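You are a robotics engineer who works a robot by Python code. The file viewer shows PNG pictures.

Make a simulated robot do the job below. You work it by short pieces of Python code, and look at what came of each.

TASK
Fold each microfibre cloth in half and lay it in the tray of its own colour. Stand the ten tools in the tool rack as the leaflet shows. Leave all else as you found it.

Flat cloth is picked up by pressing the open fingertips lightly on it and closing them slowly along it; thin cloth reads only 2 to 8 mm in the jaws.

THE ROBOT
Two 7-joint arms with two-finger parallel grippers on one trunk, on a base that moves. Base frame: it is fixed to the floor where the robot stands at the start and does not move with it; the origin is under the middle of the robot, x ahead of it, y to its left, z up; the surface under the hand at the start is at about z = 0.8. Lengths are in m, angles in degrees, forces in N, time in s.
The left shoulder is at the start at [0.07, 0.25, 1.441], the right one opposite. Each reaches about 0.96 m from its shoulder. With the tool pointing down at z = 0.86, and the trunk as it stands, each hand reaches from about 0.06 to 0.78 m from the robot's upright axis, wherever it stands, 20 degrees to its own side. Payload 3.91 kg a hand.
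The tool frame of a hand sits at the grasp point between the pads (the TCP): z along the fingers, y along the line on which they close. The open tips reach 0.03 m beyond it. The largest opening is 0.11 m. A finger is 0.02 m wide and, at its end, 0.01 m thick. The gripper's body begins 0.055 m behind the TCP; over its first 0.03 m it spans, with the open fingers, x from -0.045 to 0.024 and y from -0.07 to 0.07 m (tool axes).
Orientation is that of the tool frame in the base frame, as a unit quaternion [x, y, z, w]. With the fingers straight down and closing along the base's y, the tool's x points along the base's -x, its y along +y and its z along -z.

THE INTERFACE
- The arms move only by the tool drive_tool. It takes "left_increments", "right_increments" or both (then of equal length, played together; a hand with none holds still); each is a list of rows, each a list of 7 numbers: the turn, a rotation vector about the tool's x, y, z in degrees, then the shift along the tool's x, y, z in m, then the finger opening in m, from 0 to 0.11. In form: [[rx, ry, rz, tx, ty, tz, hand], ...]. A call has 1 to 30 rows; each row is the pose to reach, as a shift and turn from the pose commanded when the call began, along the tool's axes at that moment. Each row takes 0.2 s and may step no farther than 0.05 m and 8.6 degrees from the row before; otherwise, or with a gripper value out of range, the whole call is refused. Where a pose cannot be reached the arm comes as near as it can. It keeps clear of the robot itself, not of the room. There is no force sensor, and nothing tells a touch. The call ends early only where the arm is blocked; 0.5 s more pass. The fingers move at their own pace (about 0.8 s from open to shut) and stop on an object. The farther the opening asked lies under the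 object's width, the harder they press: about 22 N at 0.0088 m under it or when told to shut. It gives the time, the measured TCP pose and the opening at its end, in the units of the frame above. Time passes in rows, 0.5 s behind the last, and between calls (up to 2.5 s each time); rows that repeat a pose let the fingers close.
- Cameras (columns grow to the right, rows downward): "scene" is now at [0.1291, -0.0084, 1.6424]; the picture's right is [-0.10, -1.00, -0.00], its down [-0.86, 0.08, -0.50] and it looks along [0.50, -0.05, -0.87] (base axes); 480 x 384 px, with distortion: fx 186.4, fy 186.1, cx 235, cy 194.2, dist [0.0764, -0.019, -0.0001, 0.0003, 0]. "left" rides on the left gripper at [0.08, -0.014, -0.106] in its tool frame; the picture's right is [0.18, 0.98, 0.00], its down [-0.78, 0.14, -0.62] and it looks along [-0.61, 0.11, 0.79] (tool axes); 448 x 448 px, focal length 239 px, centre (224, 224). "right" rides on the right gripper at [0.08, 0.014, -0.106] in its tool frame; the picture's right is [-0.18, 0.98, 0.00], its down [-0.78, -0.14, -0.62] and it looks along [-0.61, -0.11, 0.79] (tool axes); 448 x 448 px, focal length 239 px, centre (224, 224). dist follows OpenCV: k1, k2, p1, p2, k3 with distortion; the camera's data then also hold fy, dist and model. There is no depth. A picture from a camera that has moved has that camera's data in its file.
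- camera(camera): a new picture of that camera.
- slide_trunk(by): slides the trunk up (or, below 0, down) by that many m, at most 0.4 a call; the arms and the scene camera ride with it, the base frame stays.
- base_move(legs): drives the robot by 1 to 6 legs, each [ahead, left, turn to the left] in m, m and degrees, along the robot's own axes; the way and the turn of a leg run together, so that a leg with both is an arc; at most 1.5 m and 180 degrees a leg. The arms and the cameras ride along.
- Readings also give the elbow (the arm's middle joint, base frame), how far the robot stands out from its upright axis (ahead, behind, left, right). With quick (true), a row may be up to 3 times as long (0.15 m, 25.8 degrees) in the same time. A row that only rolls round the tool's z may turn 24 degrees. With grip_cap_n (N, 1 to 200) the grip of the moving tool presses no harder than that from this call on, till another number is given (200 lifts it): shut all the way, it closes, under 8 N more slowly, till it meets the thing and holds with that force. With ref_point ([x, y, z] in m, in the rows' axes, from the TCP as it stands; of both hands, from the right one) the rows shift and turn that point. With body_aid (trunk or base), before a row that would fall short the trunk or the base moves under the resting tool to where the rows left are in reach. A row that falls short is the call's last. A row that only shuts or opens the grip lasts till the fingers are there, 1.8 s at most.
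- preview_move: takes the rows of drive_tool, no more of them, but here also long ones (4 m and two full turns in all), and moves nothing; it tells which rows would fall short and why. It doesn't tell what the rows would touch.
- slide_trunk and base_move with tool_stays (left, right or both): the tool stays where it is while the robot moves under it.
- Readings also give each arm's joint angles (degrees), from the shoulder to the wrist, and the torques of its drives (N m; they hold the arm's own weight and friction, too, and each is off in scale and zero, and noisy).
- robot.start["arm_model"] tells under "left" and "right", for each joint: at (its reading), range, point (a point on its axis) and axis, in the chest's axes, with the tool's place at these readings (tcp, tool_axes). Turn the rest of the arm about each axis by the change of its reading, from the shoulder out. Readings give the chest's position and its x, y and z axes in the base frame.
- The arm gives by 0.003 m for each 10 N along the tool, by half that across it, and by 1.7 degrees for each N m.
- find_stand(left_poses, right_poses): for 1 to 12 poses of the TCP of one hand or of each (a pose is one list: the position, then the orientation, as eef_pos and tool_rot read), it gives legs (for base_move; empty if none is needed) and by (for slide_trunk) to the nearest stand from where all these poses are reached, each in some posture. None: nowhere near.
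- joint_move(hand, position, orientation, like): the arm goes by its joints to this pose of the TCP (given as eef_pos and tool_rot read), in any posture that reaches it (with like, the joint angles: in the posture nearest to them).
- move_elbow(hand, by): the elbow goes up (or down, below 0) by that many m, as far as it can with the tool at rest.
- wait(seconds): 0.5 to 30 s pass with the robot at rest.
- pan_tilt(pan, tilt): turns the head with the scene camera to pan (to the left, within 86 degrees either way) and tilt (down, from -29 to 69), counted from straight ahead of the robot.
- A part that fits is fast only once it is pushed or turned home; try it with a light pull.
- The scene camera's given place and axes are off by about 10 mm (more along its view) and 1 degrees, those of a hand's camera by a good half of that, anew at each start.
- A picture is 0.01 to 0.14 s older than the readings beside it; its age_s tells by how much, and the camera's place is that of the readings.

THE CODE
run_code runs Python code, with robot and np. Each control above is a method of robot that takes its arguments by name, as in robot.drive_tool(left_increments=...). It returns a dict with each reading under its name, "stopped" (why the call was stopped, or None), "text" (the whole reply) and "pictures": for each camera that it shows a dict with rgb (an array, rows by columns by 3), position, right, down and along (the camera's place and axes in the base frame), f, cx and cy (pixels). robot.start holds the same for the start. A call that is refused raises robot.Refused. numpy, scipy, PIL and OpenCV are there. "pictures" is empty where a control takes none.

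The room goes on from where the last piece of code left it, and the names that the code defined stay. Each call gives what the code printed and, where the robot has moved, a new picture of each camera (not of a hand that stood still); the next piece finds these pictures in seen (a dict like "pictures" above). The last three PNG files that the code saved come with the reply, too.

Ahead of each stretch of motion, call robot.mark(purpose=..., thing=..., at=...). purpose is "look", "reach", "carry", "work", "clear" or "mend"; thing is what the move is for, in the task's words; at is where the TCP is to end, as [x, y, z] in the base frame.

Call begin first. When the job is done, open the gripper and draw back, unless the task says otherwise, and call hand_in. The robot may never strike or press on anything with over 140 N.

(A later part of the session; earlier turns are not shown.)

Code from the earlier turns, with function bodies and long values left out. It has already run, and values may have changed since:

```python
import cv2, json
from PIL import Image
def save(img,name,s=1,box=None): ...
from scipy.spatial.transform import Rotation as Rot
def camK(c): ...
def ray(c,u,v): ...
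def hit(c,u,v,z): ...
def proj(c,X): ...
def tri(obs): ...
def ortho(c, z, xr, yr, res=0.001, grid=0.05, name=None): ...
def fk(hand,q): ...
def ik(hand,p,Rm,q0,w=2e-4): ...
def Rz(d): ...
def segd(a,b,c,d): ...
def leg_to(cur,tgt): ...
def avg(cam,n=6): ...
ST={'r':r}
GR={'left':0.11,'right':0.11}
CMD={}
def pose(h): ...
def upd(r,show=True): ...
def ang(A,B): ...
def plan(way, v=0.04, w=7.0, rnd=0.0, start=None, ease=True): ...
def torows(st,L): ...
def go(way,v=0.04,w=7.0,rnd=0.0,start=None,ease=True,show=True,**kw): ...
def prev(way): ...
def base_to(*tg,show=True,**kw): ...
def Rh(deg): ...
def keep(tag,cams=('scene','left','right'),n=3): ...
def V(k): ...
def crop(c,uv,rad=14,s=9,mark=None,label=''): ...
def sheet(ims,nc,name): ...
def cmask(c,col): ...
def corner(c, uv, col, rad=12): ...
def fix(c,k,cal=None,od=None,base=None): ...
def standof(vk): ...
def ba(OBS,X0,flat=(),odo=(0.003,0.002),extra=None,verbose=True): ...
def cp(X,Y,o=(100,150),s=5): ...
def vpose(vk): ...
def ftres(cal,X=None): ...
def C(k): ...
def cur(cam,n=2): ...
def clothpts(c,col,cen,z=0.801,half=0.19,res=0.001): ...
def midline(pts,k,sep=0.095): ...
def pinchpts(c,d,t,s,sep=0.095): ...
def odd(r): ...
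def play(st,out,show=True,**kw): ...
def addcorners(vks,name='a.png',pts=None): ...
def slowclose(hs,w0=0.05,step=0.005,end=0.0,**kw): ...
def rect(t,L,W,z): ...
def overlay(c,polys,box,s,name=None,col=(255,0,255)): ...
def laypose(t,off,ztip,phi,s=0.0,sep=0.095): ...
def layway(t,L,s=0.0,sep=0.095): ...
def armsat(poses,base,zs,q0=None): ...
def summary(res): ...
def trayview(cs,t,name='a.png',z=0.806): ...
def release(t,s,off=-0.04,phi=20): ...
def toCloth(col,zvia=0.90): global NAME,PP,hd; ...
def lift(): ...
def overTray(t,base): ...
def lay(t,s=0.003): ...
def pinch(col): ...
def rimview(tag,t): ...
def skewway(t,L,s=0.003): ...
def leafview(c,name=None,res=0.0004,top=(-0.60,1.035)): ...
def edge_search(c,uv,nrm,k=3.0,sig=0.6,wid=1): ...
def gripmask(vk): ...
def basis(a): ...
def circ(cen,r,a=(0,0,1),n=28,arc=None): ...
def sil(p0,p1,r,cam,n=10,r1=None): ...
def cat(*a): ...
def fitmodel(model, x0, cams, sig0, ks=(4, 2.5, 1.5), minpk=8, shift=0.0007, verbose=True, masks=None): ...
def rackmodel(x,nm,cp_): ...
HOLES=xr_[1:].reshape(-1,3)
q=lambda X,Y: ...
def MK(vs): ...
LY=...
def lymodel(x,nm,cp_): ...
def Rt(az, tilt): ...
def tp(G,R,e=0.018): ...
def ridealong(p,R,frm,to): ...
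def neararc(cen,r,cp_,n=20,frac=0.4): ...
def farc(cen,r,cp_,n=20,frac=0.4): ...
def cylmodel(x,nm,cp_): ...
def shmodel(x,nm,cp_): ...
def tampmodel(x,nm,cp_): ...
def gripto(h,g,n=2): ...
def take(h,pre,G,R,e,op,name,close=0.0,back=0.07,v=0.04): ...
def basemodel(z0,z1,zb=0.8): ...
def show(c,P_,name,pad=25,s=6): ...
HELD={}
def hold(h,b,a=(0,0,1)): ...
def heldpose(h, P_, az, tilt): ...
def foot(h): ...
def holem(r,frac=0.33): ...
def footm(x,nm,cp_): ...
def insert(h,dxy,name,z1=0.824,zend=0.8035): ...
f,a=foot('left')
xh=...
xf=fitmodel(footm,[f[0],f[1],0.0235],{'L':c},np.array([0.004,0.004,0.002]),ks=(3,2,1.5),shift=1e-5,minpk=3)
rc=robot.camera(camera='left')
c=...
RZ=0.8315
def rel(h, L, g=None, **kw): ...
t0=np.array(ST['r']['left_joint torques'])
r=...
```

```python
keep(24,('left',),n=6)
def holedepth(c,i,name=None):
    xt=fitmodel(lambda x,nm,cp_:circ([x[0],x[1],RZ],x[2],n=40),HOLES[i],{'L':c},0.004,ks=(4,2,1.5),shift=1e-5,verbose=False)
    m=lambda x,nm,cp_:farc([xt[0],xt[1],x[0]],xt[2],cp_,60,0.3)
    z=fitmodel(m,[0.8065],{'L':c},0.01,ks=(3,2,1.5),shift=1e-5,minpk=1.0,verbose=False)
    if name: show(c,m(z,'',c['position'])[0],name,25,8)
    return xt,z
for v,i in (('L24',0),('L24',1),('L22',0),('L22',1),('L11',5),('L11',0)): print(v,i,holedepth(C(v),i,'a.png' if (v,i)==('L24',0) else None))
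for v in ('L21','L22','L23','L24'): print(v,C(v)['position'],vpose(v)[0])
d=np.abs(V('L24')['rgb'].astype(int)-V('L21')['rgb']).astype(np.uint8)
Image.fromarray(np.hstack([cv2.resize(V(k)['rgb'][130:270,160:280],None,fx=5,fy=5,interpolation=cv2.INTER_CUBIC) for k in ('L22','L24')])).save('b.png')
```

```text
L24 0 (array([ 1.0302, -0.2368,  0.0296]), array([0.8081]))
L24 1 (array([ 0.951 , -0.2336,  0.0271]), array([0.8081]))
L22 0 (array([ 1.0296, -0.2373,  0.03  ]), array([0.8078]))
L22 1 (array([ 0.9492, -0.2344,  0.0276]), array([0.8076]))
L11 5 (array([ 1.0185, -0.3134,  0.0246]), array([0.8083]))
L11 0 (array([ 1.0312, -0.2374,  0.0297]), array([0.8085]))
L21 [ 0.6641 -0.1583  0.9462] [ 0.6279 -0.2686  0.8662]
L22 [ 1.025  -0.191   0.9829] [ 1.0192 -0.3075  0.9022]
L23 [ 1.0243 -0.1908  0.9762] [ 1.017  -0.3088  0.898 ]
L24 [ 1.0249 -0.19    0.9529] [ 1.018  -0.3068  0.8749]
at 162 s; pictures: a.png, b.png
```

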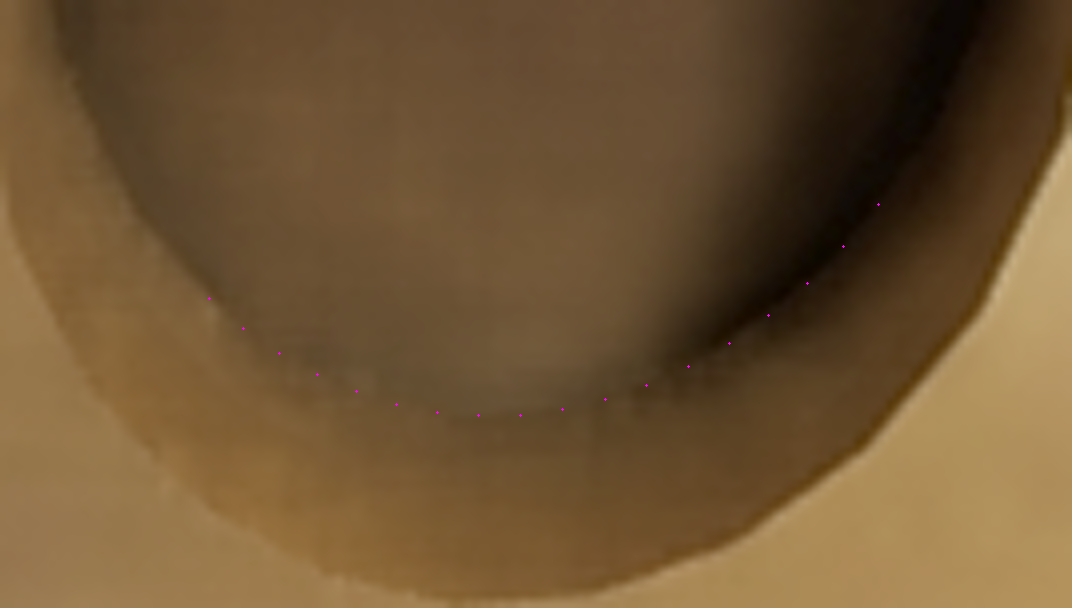

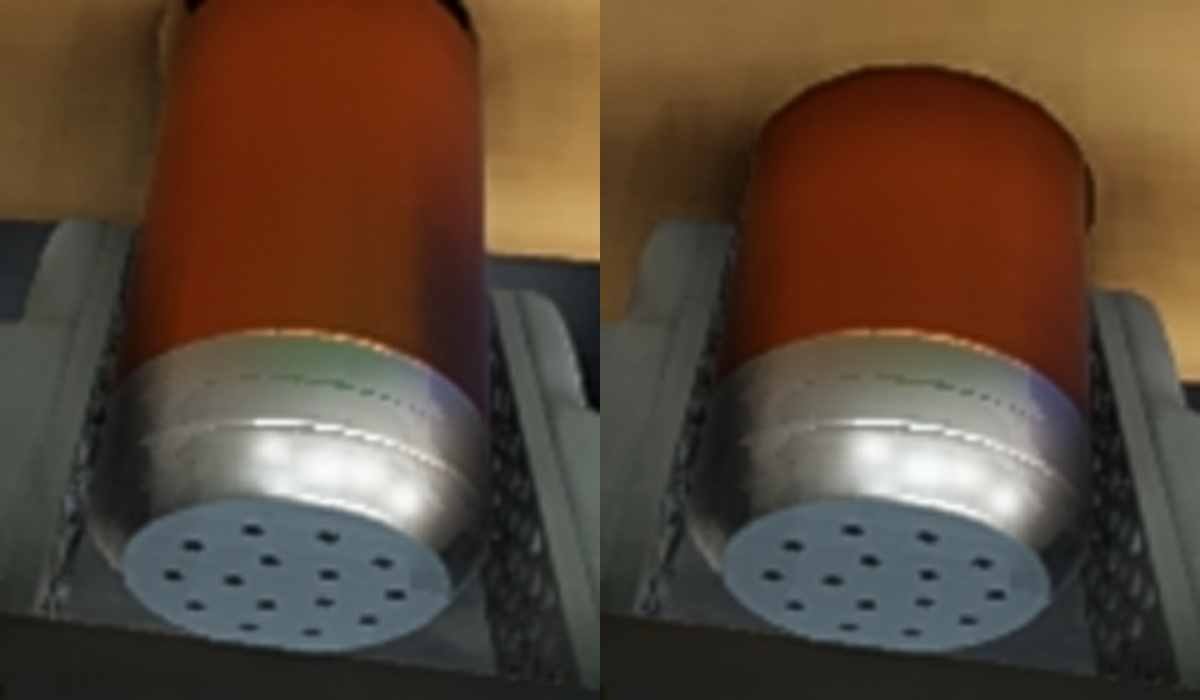

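```python
def obspose(xy,psi=58,D=0.30,dz=0.165,z=None):
    z=RZ if z is None else z
    cam=np.array([xy[0]+D*np.sin(np.radians(psi)),xy[1]+D*np.cos(np.radians(psi)),z+dz])
    R=Rt(-90-psi-2.5,90-np.degrees(np.arctan2(dz,D))-13)
    return cam-R@np.array([0.08,-0.014,-0.106]),R
def letgo(h,g,then,name,up=0.05,along=0.0,v=0.04,other=None):
    p,R=CMD[h]; pm=pose(h)[0]; p1=np.r_[p[:2],pm[2]]
    way={h:[(p1+[0,0,up]-along*R[:,2],R,g)]+list(then)}
    robot.mark(purpose="clear",thing=name,at=list(map(float,way[h][-1][0])))
    st,out=plan(way,v=[0.02]+[v]*len(then),rnd=1.0,start={h:(p1,R)})
    out[h]=[(p1,R,GR[h]),(p1,R,g)]+out[h]
    return play({h:(p,R)},out)
po,Ro=obspose(HOLES[6]); print(po)
p,R=CMD['left']
if 'every row' in prev({'left':[(p+[0,0,0.07],R,None),(po,Ro,None)]}):
    r=letgo('left',0.066,[(po,Ro,None)],"shaker",up=0.068)
    Rp=Rt(-89.6,-38); pp=np.array([0.5283,-0.005,0.965])
    a=armsat({'right':(pp,Rp)},ST['r']['robot x, y, heading'],1.298,{'right':[30,50,-60,115,74,-108,55]})['right']; print(a['q'],a['e'],a['eo'],a['pts'][3])
```

```text
[ 1.0837 -0.2285  0.9855]
every row is in reach
left [ 1.0827 -0.2286  0.9848] z [-0.651 -0.369 -0.663] y [ 0.492 -0.87   0.001] open 0.0662 q [60.1, 64.7, -80.6, 103.4, 106.6, -34.6, -45.5] elb [1.3964, 0.1455, 1.2066]
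right [ 0.486  -0.0395  1.0009] z [ 0.     0.003 -1.   ] y [1. 0. 0.] open 0.0403 q [52.8, 76.6, -72.2, 138.3, -109.3, 83.9, -114.5] elb [0.1599, 0.1335, 1.2393]
t 166.5 base [0.7838, 0.341, -85.8] chest z 1.2996 stopped None {"left joints allow a turn about the tool's z of": [130.0, -260.0]}
[  32.9455   56.6308  -52.6903  120.5596   92.9932 -111.4305   64.3578] 1.978812866711148e-06 0.0004950677656672355 [ 0.2033 -0.5744 -0.1878]
at 167 s; pictures: scene, left
```

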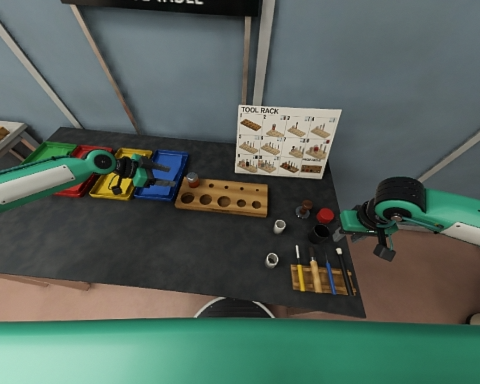

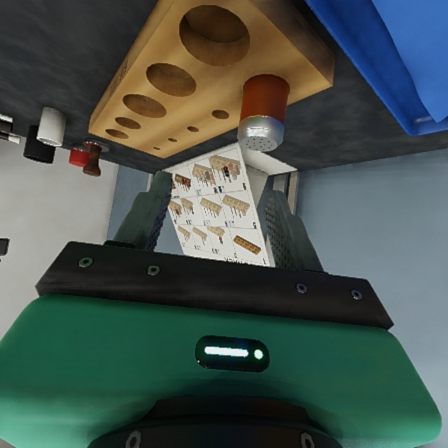

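```python
keep(25,('left',),n=4)
def worldfk(h,q):
    r=ST['r']; A=np.array(r['chest axes']).T; o=np.array(r['chest position']); p,R,pts=fk(h,q)
    return A@p+o,A@R,pts@A.T+o
q0=np.array(ST['r']['right_joint angles']); q1=a['q']
for s in np.linspace(0,1,9):
    p,R,pts=worldfk('right',q0+(q1-q0)*s); print(round(s,2),(p+0.03*R[:,2]).round(3),(p+R@[0.1,0,-0.106]).round(3))
robot.mark(purpose="reach",thing="wooden brush",at=[0.528,0.026,0.842])
r=upd(robot.joint_move(hand='right',position=list(map(float,pp)),orientation=list(map(float,Rot.from_matrix(Rp).as_quat())),like=list(map(float,q1))))
keep(26,('right',),n=4)
```

```text
0.0 [ 0.486 -0.035  0.972] [0.486 0.065 1.108]
0.12 [ 0.613 -0.012  1.005] [0.577 0.048 1.158]
0.25 [ 0.697 -0.044  1.086] [ 0.612 -0.033  1.232]
0.38 [ 0.713 -0.13   1.148] [ 0.575 -0.147  1.244]
0.5 [ 0.673 -0.224  1.137] [ 0.508 -0.212  1.168]
0.62 [ 0.615 -0.262  1.054] [ 0.467 -0.181  1.064]
0.75 [ 0.571 -0.212  0.956] [ 0.473 -0.089  1.016]
0.88 [ 0.547 -0.098  0.909] [ 0.502 -0.01   1.046]
1.0 [0.524 0.016 0.942] [0.524 0.011 1.111]
left [ 1.0831 -0.2286  0.9848] z [-0.651 -0.369 -0.663] y [ 0.492 -0.87   0.001] open 0.0662 q [60.2, 64.7, -80.6, 103.4, 106.6, -34.6, -45.5] elb [1.3964, 0.1455, 1.2066]
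right [ 0.5288 -0.0052  0.9653] z [-0.003  0.615 -0.789] y [1.    0.008 0.003] open 0.0403 q [33.1, 56.3, -53.0, 121.2, 92.8, -111.2, 64.9] elb [0.2212, 0.0915, 1.1099]
t 172.1 base [0.7838, 0.341, -85.8] chest z 1.2994 stopped None {}
at 172 s; pictures: scene, right
```

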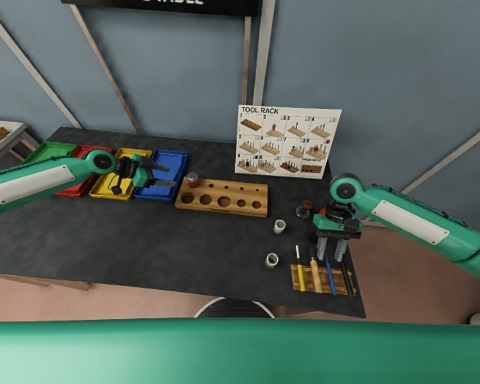

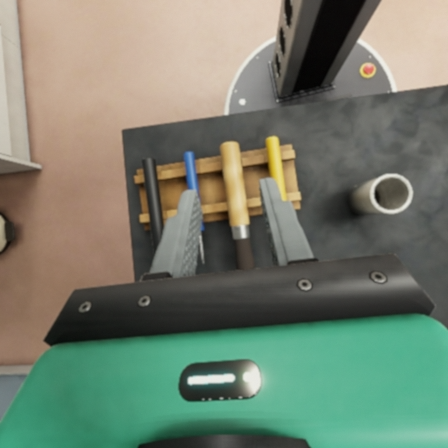

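```python
vs=['L0','R2','R20','R26','L5']
for k in LY:
    LY[k]=fitmodel(lymodel,LY[k],{v:C(v) for v in vs},0.004,ks=(3,2,1.5),shift=0.0004,masks=MK(vs),minpk=6); print(k,LY[k])
ims=[ortho(C(v),0.82,(0.39,0.62),(-0.02,0.10),0.0003,0.02) for v in ('R26','R20','L0')]
Image.fromarray(np.hstack(ims)).save('a.png')
```

```text
{'L0': (36, 0.37, [2.8, 0.1, -0.0]), 'R2': (33, 0.25, [-0.6, 0.8, -0.0]), 'R20': (30, 0.22, [0.3, -0.5, 0.0]), 'R26': (21, 0.12, [-0.4, -0.2, 0.0]), 'L5': (0, None, [0.0, 0.0, 0.0])}
black [ 0.427   0.4279  0.8199  0.008   0.0853 -0.0443]
{'L0': (36, 0.12, [2.7, 0.3, -0.0]), 'R2': (36, 0.12, [-0.5, 0.3, -0.0]), 'R20': (28, 0.15, [0.3, -1.0, 0.0]), 'R26': (15, 0.17, [-0.6, -0.2, -0.0]), 'L5': (0, None, [0.0, 0.0, 0.0])}
blue [ 0.4772  0.4782  0.8185  0.006   0.0863 -0.0091]
{'L0': (35, 0.19, [2.0, 0.2, 0.1]), 'R2': (32, 0.17, [-0.3, 0.4, -0.0]), 'R20': (25, 0.32, [0.2, -0.7, 0.1]), 'R26': (36, 0.41, [-0.7, -0.1, -0.1]), 'L5': (0, None, [0.0, 0.0, 0.0])}
wood [ 0.5275  0.5281  0.8243  0.0108  0.0868 -0.0087]
{'L0': (35, 0.48, [2.3, 0.4, 0.0]), 'R2': (36, 0.33, [-0.3, 0.3, -0.1]), 'R20': (21, 0.28, [0.4, -1.1, 0.1]), 'R26': (19, 0.31, [-0.8, -0.3, -0.1]), 'L5': (22, 0.18, [-0.0, 0.0, 0.0])}
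yellow [0.5771 0.5779 0.8211 0.0066 0.0872 0.0063]
at 172 s; pictures: a.png
```

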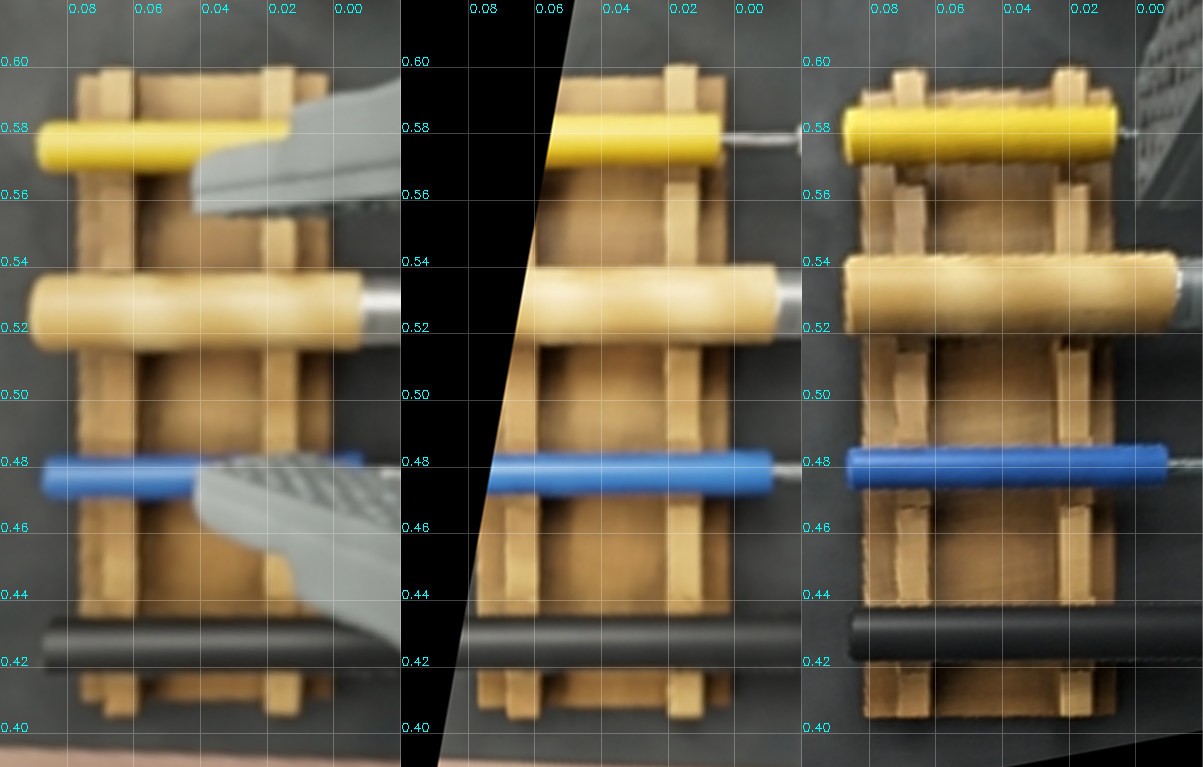

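```python
THIN={'wood':dict(x=0.5277,z=0.8245,r=0.0105,yG=0.035,d=0.011,op=0.036,hole=6,name="wooden brush"),
      'black':dict(x=0.4275,z=0.821,r=0.0078,yG=0.037,d=0.008,op=0.030,hole=7,name="black brush"),
      'yellow':dict(x=0.5774,z=0.820,r=0.0063,yG=0.0375,d=0.0075,op=0.028,hole=8,name="yellow brush"),
      'blue':dict(x=0.4776,z=0.819,r=0.0055,yG=0.038,d=0.007,op=0.028,hole=9,name="blue pick")}
RP=Rt(-89.55,-38)
T=THIN['wood']
r=take('right',[],[T['x'],T['yG'],T['z']],RP,0.03-T['d'],T['op'],T['name'],back=0.04)
keep(27,('right',),n=4)
save(V('R27')['rgb'],'a.png',5,(130,60,330,260))
```

```text
every row is in reach
left [ 1.0828 -0.2289  0.9845] z [-0.651 -0.369 -0.663] y [ 0.492 -0.87   0.001] open 0.0662 q [60.2, 64.7, -80.6, 103.4, 106.6, -34.6, -45.4] elb [1.3999, 0.1503, 1.2096]
right [0.5273 0.0235 0.8389] z [-0.009  0.615 -0.788] y [ 1.     0.007 -0.007] open 0.0207 q [30.0, 55.1, -67.5, 112.6, 80.9, -96.7, 57.4] elb [0.2284, 0.1019, 1.0914]
t 174.1 base [0.7838, 0.341, -85.8] chest z 1.2979 stopped None {"right joints allow a turn about the tool's z of": [110.0, -230.0]}
at 174 s; pictures: scene, right, a.png
```

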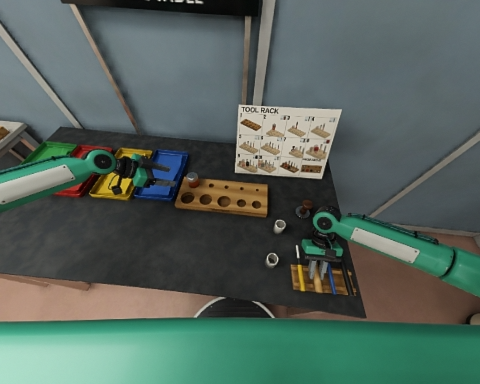

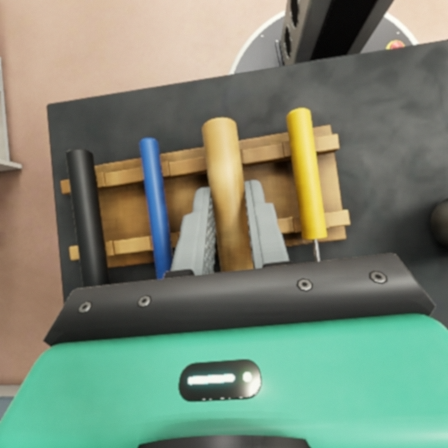

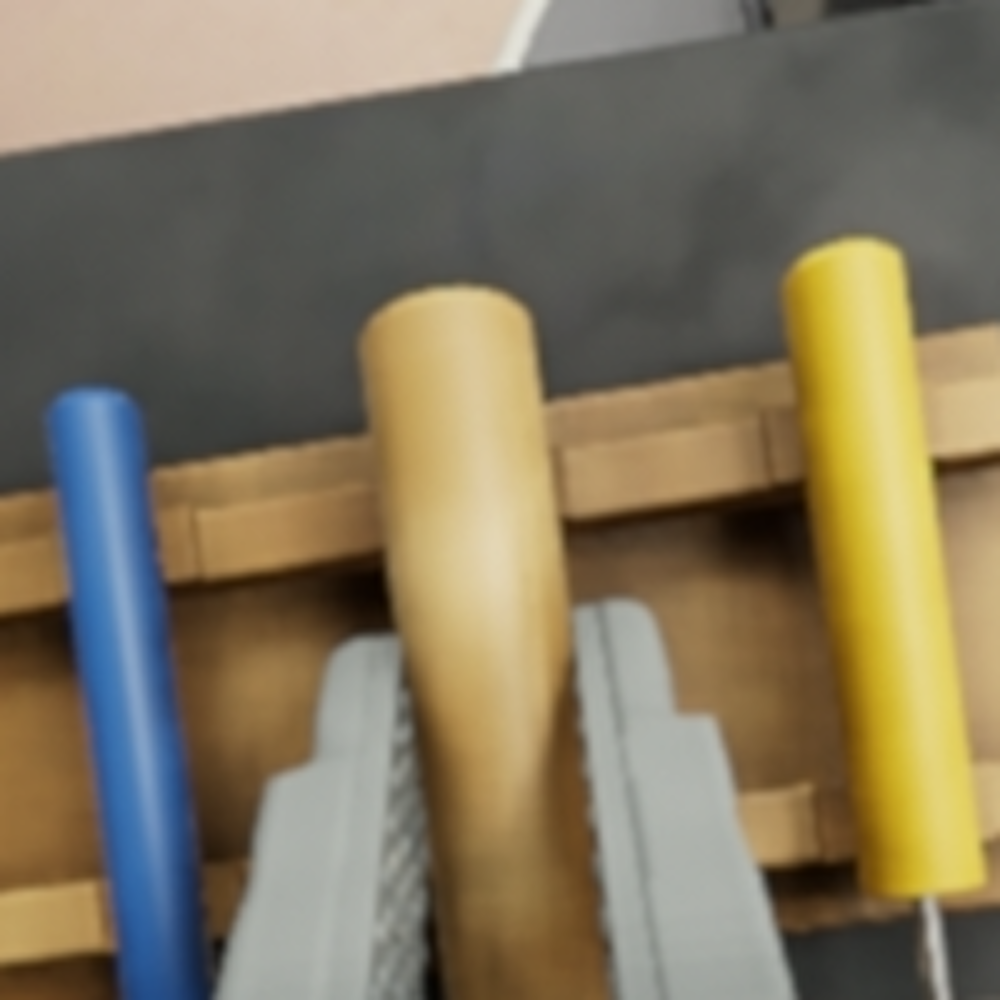

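```python
def thinhold(T,vk):
    c=C(vk)
    def m(x,nm,cp_):
        p0=np.array([x[0],x[3],T['z']]);p1=np.array([x[1],0.048,T['z']]); a=(p1-p0)/np.linalg.norm(p1-p0)
        P_,Tg=circ(p0,x[2]-0.0003,a,24); k=np.argsort(-P_[:,2])[:8]
        return cat(sil(p0+a*0.003,p1,x[2],cp_,14),(P_[k],Tg[k]))
    x=fitmodel(m,[T['x'],T['x'],T['r'],0.087],{vk:c},0.003,ks=(4,2,1.5),shift=1e-5,minpk=4); print(x)
    show(c,m(x,'',c['position'])[0],'a.png')
    p,R=pose('right'); b=np.array([x[0],x[3],T['z']]); a=np.array([0,-1.,0]); a-=R[:,1]*(a@R[:,1]); a/=np.linalg.norm(a)
    print('in hand',R.T@(b-p),R.T@a)
    bt=R.T@(b-p); bt[1]=0; HELD['right']=(bt,R.T@a)
def thincarry(T,az=-72,left=None):
    H=HOLES[T['hole']]; p,R=pose('right')
    Rm=Rt((az-89.5)/2,7); mid=np.array([(p[0]+H[0])/2,-0.09,0.965])
    p3,R3=heldpose('right',[H[0]-0.008,H[1]+0.015,0.882],az,52); p4,R4=heldpose('right',[H[0],H[1],RZ+0.005],az,52)
    w={'right':[(p+[0,0,0.06],R,None),(mid,Rm,None),(p3,R3,None),(p4,R4,None)]}
    if left is not None:
        pl,Rl=pose('left'); w['left']=[(pl+(left[0]-pl)*s,left[1],None) for s in (0.2,0.7,1,1)]
    if 'every row' not in prev(w): return
    robot.mark(purpose="carry",thing=T['name'],at=list(map(float,p4-[0,0,0.028])))
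    return go(w,v=[0.02,0.04,0.04,0.012],rnd=1.3)
thinhold(T,'R27')
r=thincarry(T)
keep(28,('left','right'),n=5); print(foot('right'))
```

```text
{'R27': (34, 0.16, [-0.0, -0.0, -0.0])}
[0.5262 0.5265 0.0109 0.0843]
in hand [ 0.0391 -0.0006  0.0488] [-0.7883 -0.     -0.6153]
every row is in reach
left [ 1.0837 -0.2283  0.9837] z [-0.651 -0.369 -0.663] y [ 0.492 -0.87   0.001] open 0.0662 q [60.2, 64.7, -80.6, 103.6, 106.4, -34.5, -45.2] elb [1.4013, 0.1455, 1.2107]
right [ 0.9322 -0.2975  0.8982] z [ 0.25  -0.747 -0.616] y [0.949 0.314 0.004] open 0.0207 q [52.3, 7.6, -84.3, 83.3, 3.3, -64.5, 74.8] elb [0.526, -0.0669, 1.056]
t 179.2 base [0.7838, 0.341, -85.8] chest z 1.2989 stopped None {"right joints allow a turn about the tool's z of": [120.0, -300.0]}
(array([ 0.9369, -0.311 ,  0.8374]), array([-0.0033, -0.0025,  1.    ]))
at 179 s; pictures: scene, right, a.png
```

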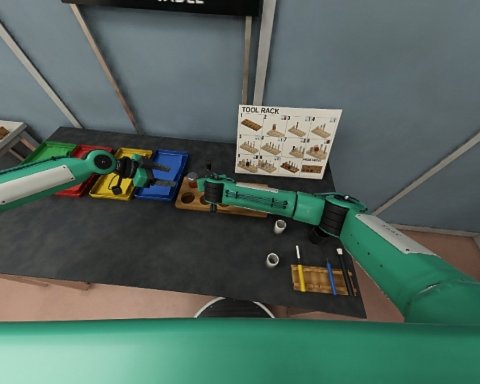

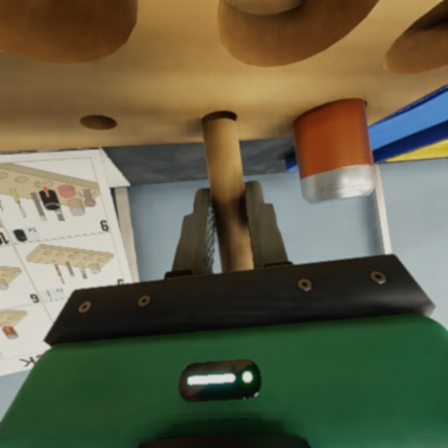

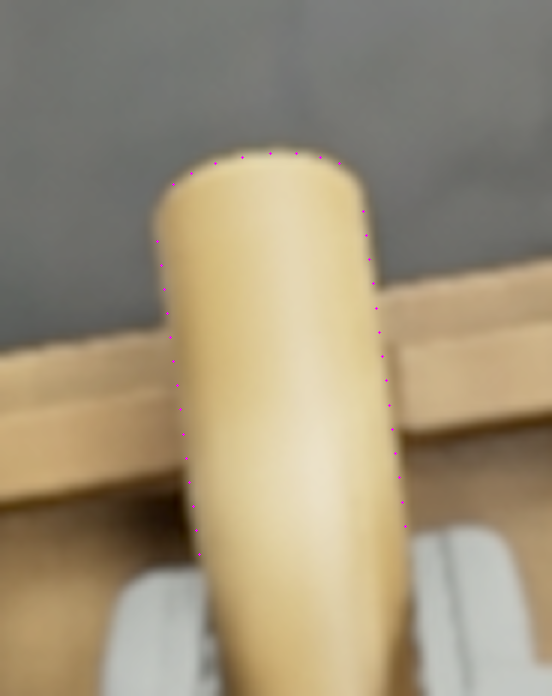

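```python
HR={0:0.0298,1:0.0273,2:0.0286,3:0.0194,4:0.0194,5:0.0246,6:0.0117,7:0.0092,8:0.0076,9:0.0066}
def stereo(tag,i,rad,h='right',hgt=0.028,name='a.png',f0=None,minpk=4,fz=None):
    cams={k:C(k) for k in ('L%d'%tag,'R%d'%tag)}; f,a=foot(h); f=f if f0 is None else f0
    # first the hole alone in each view, so each view is centred on it
    out={}
    for k,c in cams.items():
        xh=fitmodel(lambda x,nm,cp_:neararc([x[0],x[1],RZ],HR[i],cp_,48,0.5),HOLES[i,:2],{k:c},0.004,ks=(4,2.5,1.5,1.2),shift=1e-5,minpk=minpk,verbose=False)
        d=np.r_[HOLES[i,:2]-xh,0]; e=np.r_[HOLES[i,:2],RZ]-c['position']; e/=np.linalg.norm(e); d-=e*(d@e)
        print(k,'hole off by',(d*1000).round(1)); c['position']=c['position']+d
    def m(x,nm,cp_):
        b=np.array(x[:3]); ax=np.array([x[3]*10,x[4]*10,1.])
        return cat(sil(b+ax*0.003,b+ax*hgt,x[5],cp_,12),neararc(b,x[5]-0.0003,cp_,24,0.33))
    x=fitmodel(m,[*f,a[0]/10,a[1]/10,rad],cams,np.array([0.004,0.004,0.003,0.002,0.002,0.0005]),ks=(3,2,1.5,1.2),shift=1e-5,minpk=minpk)
    print('foot-hole mm',((x[:3]-[*HOLES[i,:2],RZ])*1000).round(2),'tilt deg',np.degrees(x[3:5]*10).round(1),'r',x[5].round(4),'| by readings',((f-[*HOLES[i,:2],RZ])*1000).round(1))
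    ims=[]
    for k,c in cams.items():
        u=proj(c,[*HOLES[i,:2],RZ+0.008]).round().astype(int); D=np.linalg.norm(c['position']-x[:3]); hw=int(np.clip((HR[i]+0.016)/D*239,14,80)); s=max(3,int(330/hw))
        c2=dict(c); c2['rgb']=(255*(c['rgb']/255.)**0.7).astype(np.uint8); u=np.clip(u,hw,448-hw)
        b=(u[0]-hw,u[1]-hw,u[0]+hw,u[1]+hw)
        im=cv2.resize(c2['rgb'][b[1]:b[3],b[0]:b[2]],None,fx=s,fy=s,interpolation=cv2.INTER_CUBIC).copy()
        for P_,col in ((circ([*HOLES[i,:2],RZ],HR[i],n=32)[0],(0,255,255)),(m(x,k,c['position'])[0],(255,0,255))):
            for q in (proj(c,P_)-b[:2]+0.5)*s-0.5: cv2.circle(im,(int(round(q[0])),int(round(q[1]))),2,col,-1)
        ims.append(cv2.resize(im,(660,660)))
    Image.fromarray(np.hstack(ims)).save(name)
    return x
x=stereo(28,6,0.0105)
```

```text
L28 hole off by [ 0.6 -1.1  0.1]
R28 hole off by [-0.4  0.4 -1.1]
{'L28': (30, 0.15, [-0.0, -0.0, 0.0]), 'R28': (28, 0.28, [0.0, 0.0, -0.0])}
foot-hole mm [ 0.07 -1.35  3.42] tilt deg [-0.4 -0.8] r 0.0109 | by readings [-0.6 -0.9  5.9]
at 179 s; pictures: a.png
```

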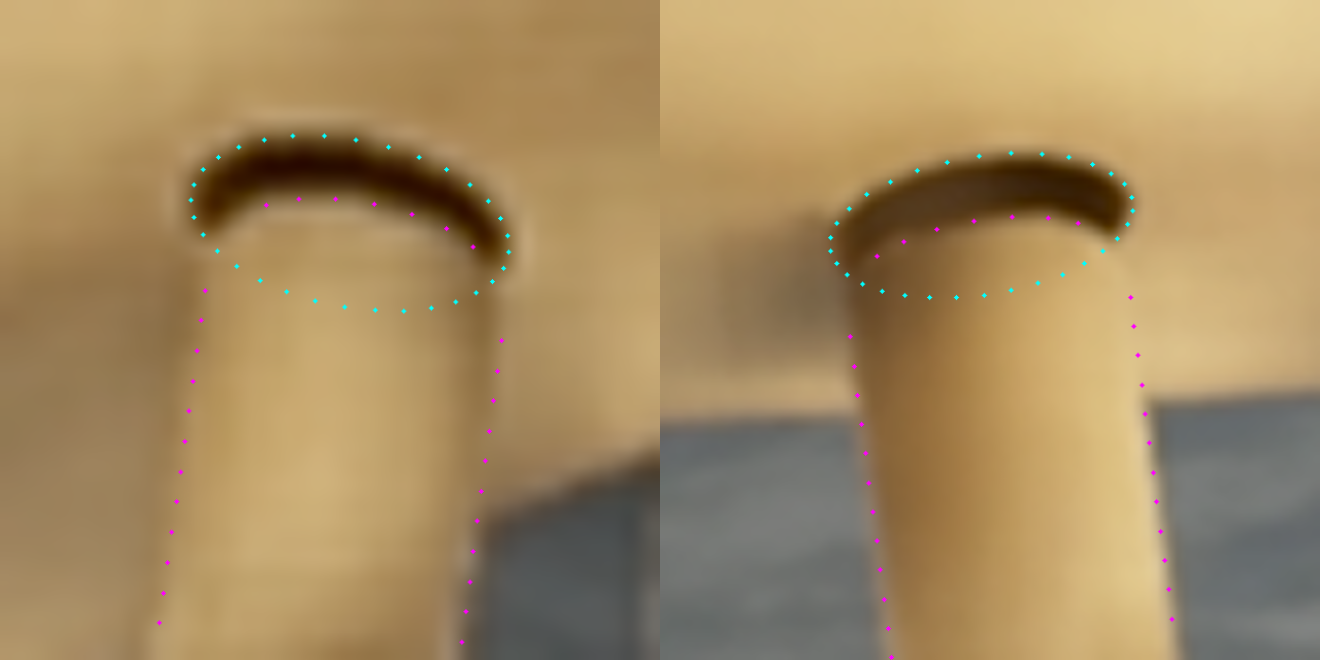

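```python
def insert(h,dxy,hz,name,depth=0.0235,press=0.0015):
    # hz: measured height of the foot over the rim
    z0=pose(h)[0][2]; t0=np.array(ST['r'][h+'_joint torques']); dx,dy=dxy
    robot.mark(purpose="carry",thing=name,at=list(map(float,CMD[h][0]+[dx,dy,-hz-depth])))
    d1=hz+0.005
    r=rel(h,[[dx*0.7,dy*0.7,-0.1*hz],[dx,dy,-0.35*hz],[dx,dy,-0.8*hz],[dx,dy,-hz-0.002],[dx,dy,-d1]],show=False)
    short=pose(h)[0][2]-(z0-d1); dt=np.array(r[h+'_joint torques'])-t0; print('stage 1 short by %.4f'%short,dt)
    if short>0.0025: return False
    d2=depth+press-0.005
    r=rel(h,[[0,0,-d2*s] for s in (0.15,0.42,0.7,0.9,1.0)],show=False)
    short=pose(h)[0][2]-(z0-d1-d2); print('stage 2 short by %.4f'%short,np.array(r[h+'_joint torques'])-t0,'open',r[h+'_opening'])
    return short<0.005
ok=insert('right',[-0.0001,0.0012],0.0032,T['name']); print(ok)
keep(29,('left','right'),n=3)
Image.fromarray(np.hstack([cv2.resize(V(k)['rgb'][70:250,160:300],None,fx=4,fy=4,interpolation=cv2.INTER_CUBIC) for k in ('L29','R29')])).save('a.png')
```

```text
stage 1 short by 0.0002 [ 0.15 -0.23 -0.28  0.14  0.04 -0.04  0.  ]
stage 2 short by 0.0009 [-1.93  0.14 -1.65 -0.65  0.49 -0.05  0.03] open 0.0207
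True
at 182 s; pictures: scene, right, a.png
```

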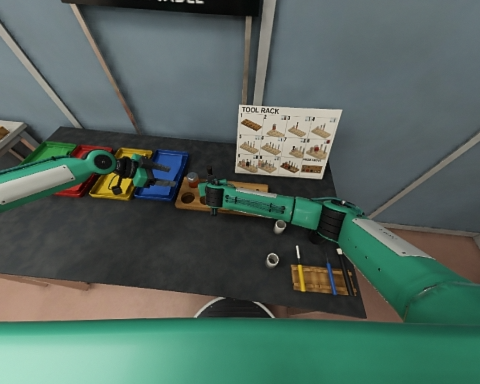

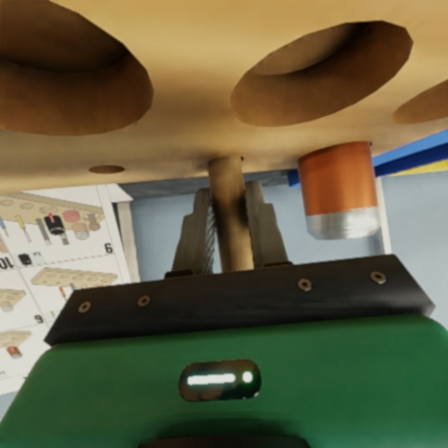

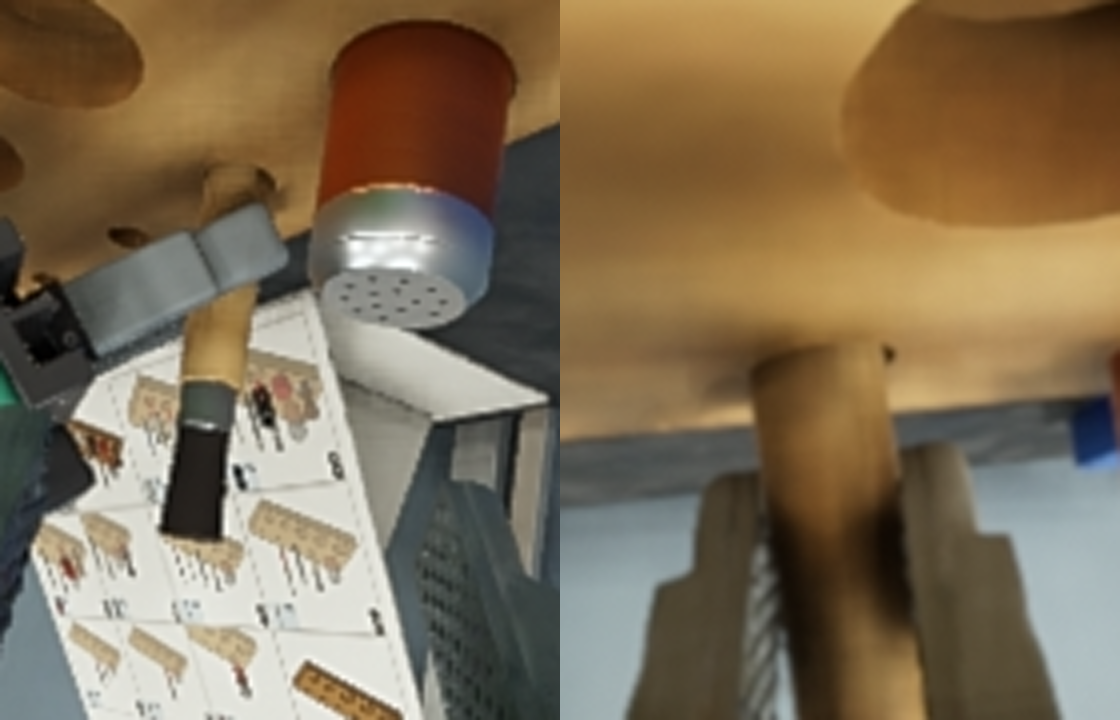

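```python
def nextthin(Tprev,T):
    h='right'; p,R=CMD[h]; g=Tprev['op']+0.004
    pg=np.array([T['x'],T['yG'],T['z']])-(0.03-T['d'])*RP[:,2]
    pa=p-0.055*R[:,2]; mid=np.array([(p[0]+pg[0])/2,-0.10,0.97])
    way={h:[(pa,R,g),(mid,Rt(-82,7),T['op']),(pg+[0,-0.005,0.055],RP,T['op']),(pg,RP,T['op'])]}
    if 'every row' not in prev(way): return
    st,out=plan(way,v=[0.02,0.04,0.04,0.016],rnd=1.2,start={h:(p,R)})
    robot.mark(purpose="clear",thing=Tprev['name'],at=list(map(float,pa)))
    k=5
    play({h:(p,R)},{h:[(p,R,g)]+out[h][:k]},show=False)
    robot.mark(purpose="reach",thing=T['name'],at=list(map(float,pg)))
    # what is left of the small placing corrections is taken out on the way
    return play({h:pose(h)},{h:out[h][k:]+[(pg,RP,0.0)]})
r=nextthin(THIN['wood'],THIN['black']); T=THIN['black']
keep(30,('right',),n=4)
thinhold(T,'R30')
```

```text
every row is in reach
left [ 1.0814 -0.2281  0.9841] z [-0.651 -0.371 -0.663] y [ 0.493 -0.87   0.003] open 0.0662 q [60.1, 64.6, -80.6, 103.3, 106.6, -34.5, -45.6] elb [1.3995, 0.144, 1.2092]
right [0.429  0.0206 0.8353] z [ 0.001  0.614 -0.789] y [1.    0.008 0.007] open 0.0155 q [30.3, 66.6, -69.5, 109.4, 83.9, -91.3, 43.8] elb [0.1834, 0.1321, 1.1523]
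t 189.2 base [0.7838, 0.341, -85.8] chest z 1.3003 stopped None {"right joints allow a turn about the tool's z of": [130.0, -210.0]}
{'R30': (35, 0.15, [0.0, -0.0, -0.0])}
[0.4288 0.429  0.0081 0.0844]
in hand [0.0416 0.0002 0.0505] [-0.7891  0.     -0.6142]
at 189 s; pictures: scene, right, a.png
```

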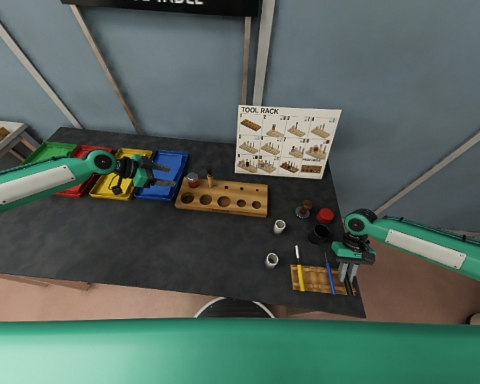

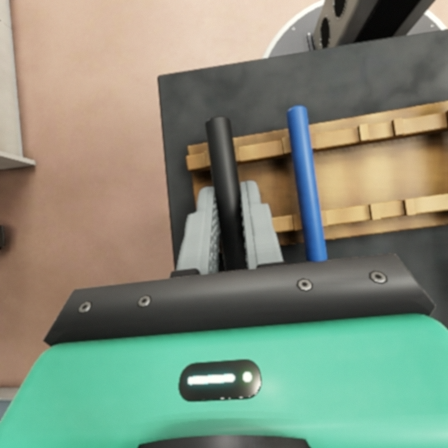

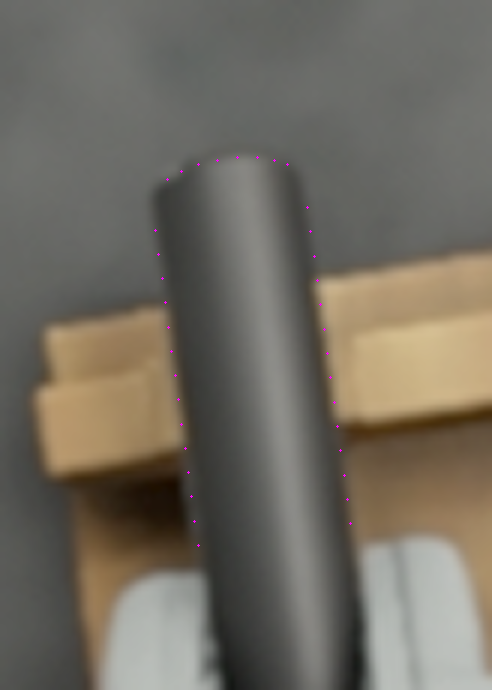

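```python
def longer(h,d): b,a=HELD[h]; HELD[h]=(b-a*d,a)
longer('right',0.001)
r=thincarry(T,left=obspose(HOLES[7]))
keep(31,('left','right'),n=5)
x=stereo(31,7,0.0078)
```

```text
every row is in reach
left [ 1.0152 -0.2261  0.9859] z [-0.651 -0.364 -0.666] y [ 0.493 -0.87  -0.007] open 0.0662 q [63.7, 59.3, -85.0, 107.5, 93.1, -31.8, -28.2] elb [1.3809, 0.1114, 1.2008]
right [ 0.8624 -0.2943  0.9017] z [ 0.241 -0.749 -0.617] y [0.952 0.306 0.   ] open 0.0153 q [48.2, 16.8, -79.6, 92.5, 1.9, -64.7, 70.9] elb [0.4602, -0.0462, 1.0447]
t 194.7 base [0.7838, 0.341, -85.8] chest z 1.2998 stopped None {"left joints allow a turn about the tool's z of": [140.0, -200.0], "right joints allow a turn about the tool's z of": [150.0, -310.0]}
L31 hole off by [ 1.8 -2.8 -0.1]
R31 hole off by [-0.   0.5 -1.1]
{'L31': (31, 0.08, [0.0, 0.0, -0.0]), 'R31': (31, 0.17, [-0.0, -0.0, 0.0])}
foot-hole mm [-0.55 -0.53  3.96] tilt deg [-0.4 -0.3] r 0.0079 | by readings [-0.7 -0.8  5.3]
at 195 s; pictures: scene, right, left, a.png
```

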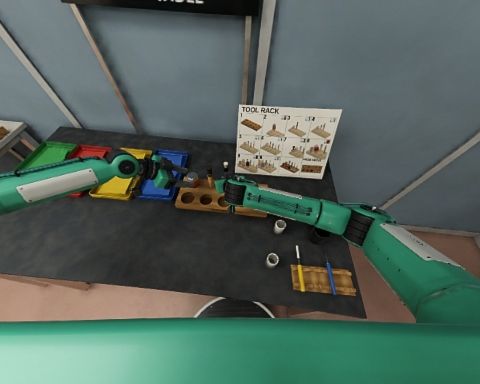

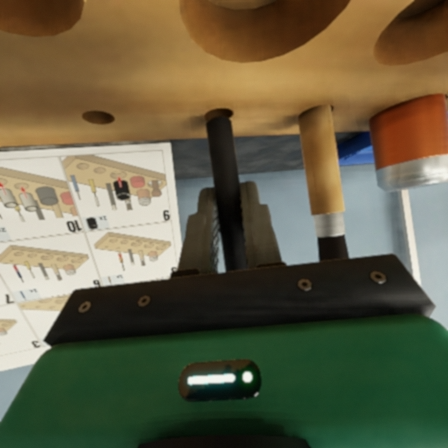

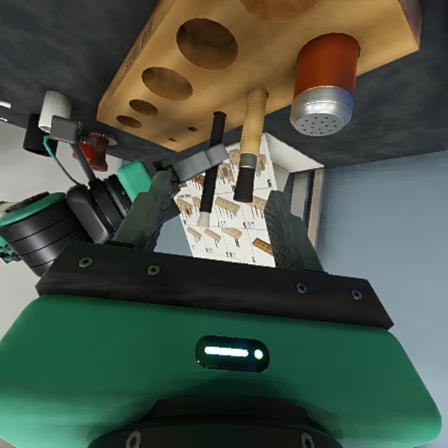

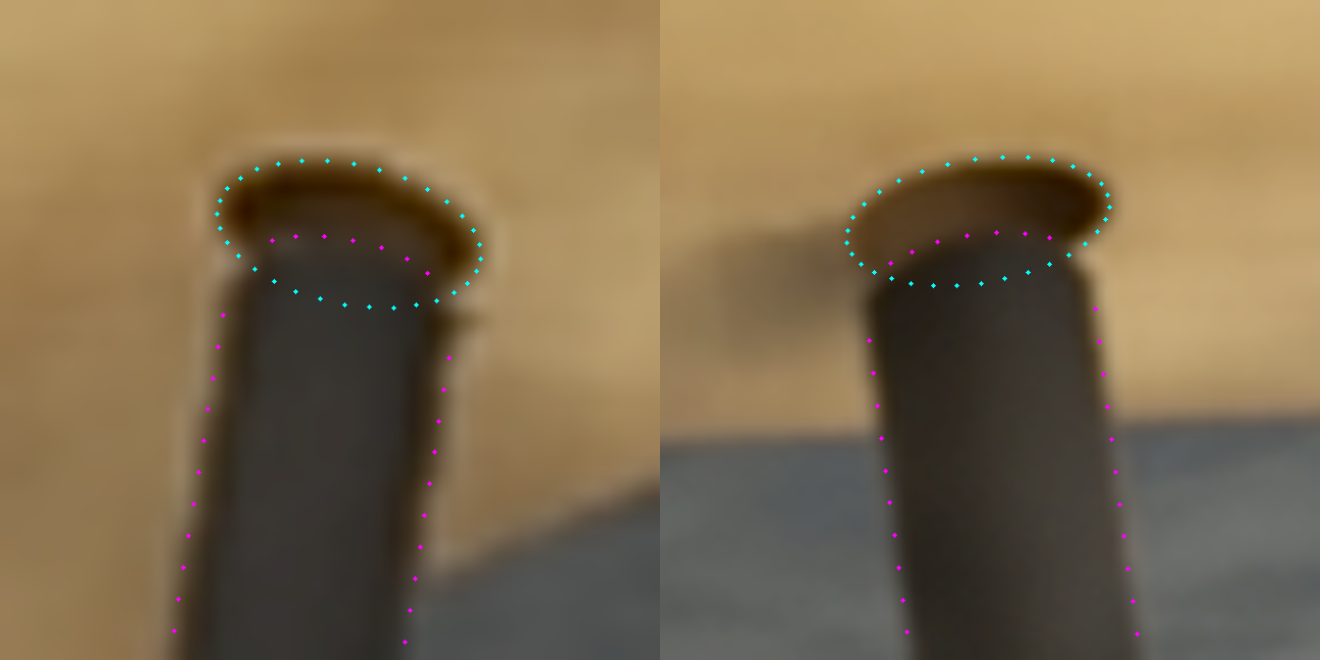

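```python
ok=insert('right',[0.0005,0.0005],0.0037,T['name']); print(ok)
if ok:
    keep(32,('left','right'),n=2)
    Image.fromarray(np.hstack([cv2.resize(V(k)['rgb'][70:250,160:300],None,fx=4,fy=4,interpolation=cv2.INTER_CUBIC) for k in ('L32','R32')])).save('b.png')
    r=nextthin(THIN['black'],THIN['yellow']); T=THIN['yellow']
    keep(33,('right',),n=4)
    thinhold(T,'R33')
```

```text
stage 1 short by -0.0009 [ 0.39 -0.92 -0.04 -0.24 -0.03 -0.05  0.03]
stage 2 short by 0.0003 [-1.92 -0.89 -1.75 -0.86  0.43 -0.12  0.05] open 0.0153
True
every row is in reach
left [ 1.0148 -0.2257  0.9865] z [-0.651 -0.364 -0.666] y [ 0.493 -0.87  -0.007] open 0.0662 q [63.7, 59.2, -85.0, 107.4, 93.1, -31.8, -28.2] elb [1.3808, 0.1106, 1.1991]
right [0.5746 0.022  0.8359] z [-0.004  0.616 -0.787] y [1.    0.007 0.001] open 0.0131 q [31.1, 48.8, -68.6, 111.8, 80.2, -97.9, 62.4] elb [0.2623, 0.0834, 1.0646]
t 204.3 base [0.7838, 0.341, -85.8] chest z 1.2979 stopped None {"right joints allow a turn about the tool's z of": [110.0, -230.0]}
{'R33': (36, 0.29, [-0.0, -0.0, -0.0])}
[0.5751 0.5754 0.007  0.0859]
in hand [0.0405 0.0009 0.0519] [-0.7875  0.     -0.6163]
at 204 s; pictures: scene, right, b.png, a.png
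```

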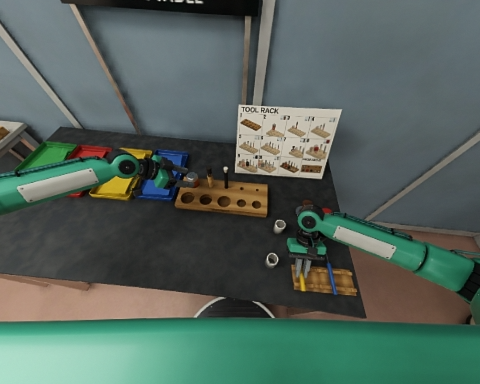

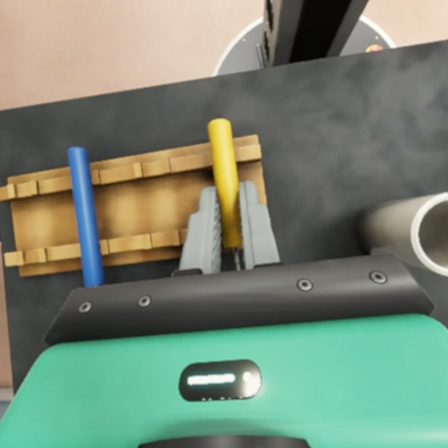

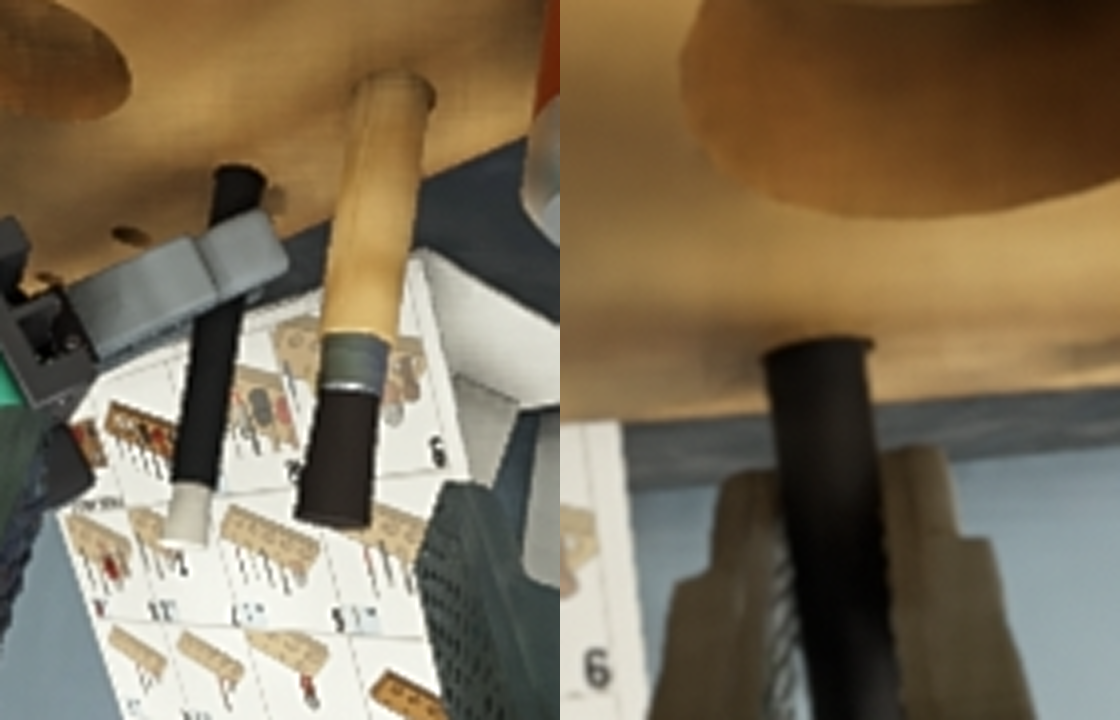

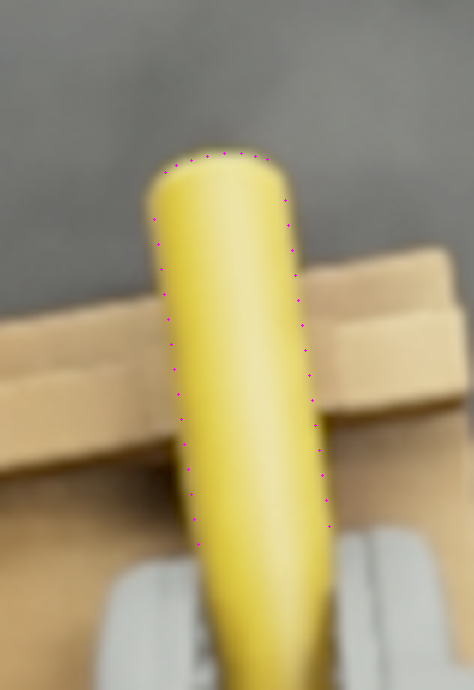

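```python
longer('right',0.001)
r=thincarry(T)
keep(34,('left','right'),n=6)
HR[8]=0.0078
x=stereo(34,8,0.0067)
```

```text
every row is in reach
left [ 1.0154 -0.2269  0.9858] z [-0.651 -0.364 -0.666] y [ 0.493 -0.87  -0.007] open 0.0662 q [63.7, 59.3, -85.0, 107.6, 93.0, -31.8, -28.1] elb [1.3838, 0.1156, 1.1989]
right [ 0.7941 -0.2877  0.903 ] z [ 0.24  -0.751 -0.616] y [ 0.951  0.309 -0.006] open 0.0131 q [46.0, 26.2, -77.7, 100.0, 2.5, -62.6, 69.1] elb [0.396, -0.0233, 1.0468]
t 209.7 base [0.7838, 0.341, -85.8] chest z 1.2986 stopped None {"right joints allow a turn about the tool's z of": [160.0, -310.0]}
L34 hole off by [ 0.7 -1.3 -0.3]
R34 hole off by [-0.3  0.1 -0.3]
{'L34': (31, 0.15, [0.0, -0.0, -0.0]), 'R34': (31, 0.12, [-0.0, 0.0, 0.0])}
foot-hole mm [1.23 0.93 5.4 ] tilt deg [ 1.4 -1.3] r 0.0072 | by readings [1.  0.9 6.6]
at 210 s; pictures: scene, right, a.png
```

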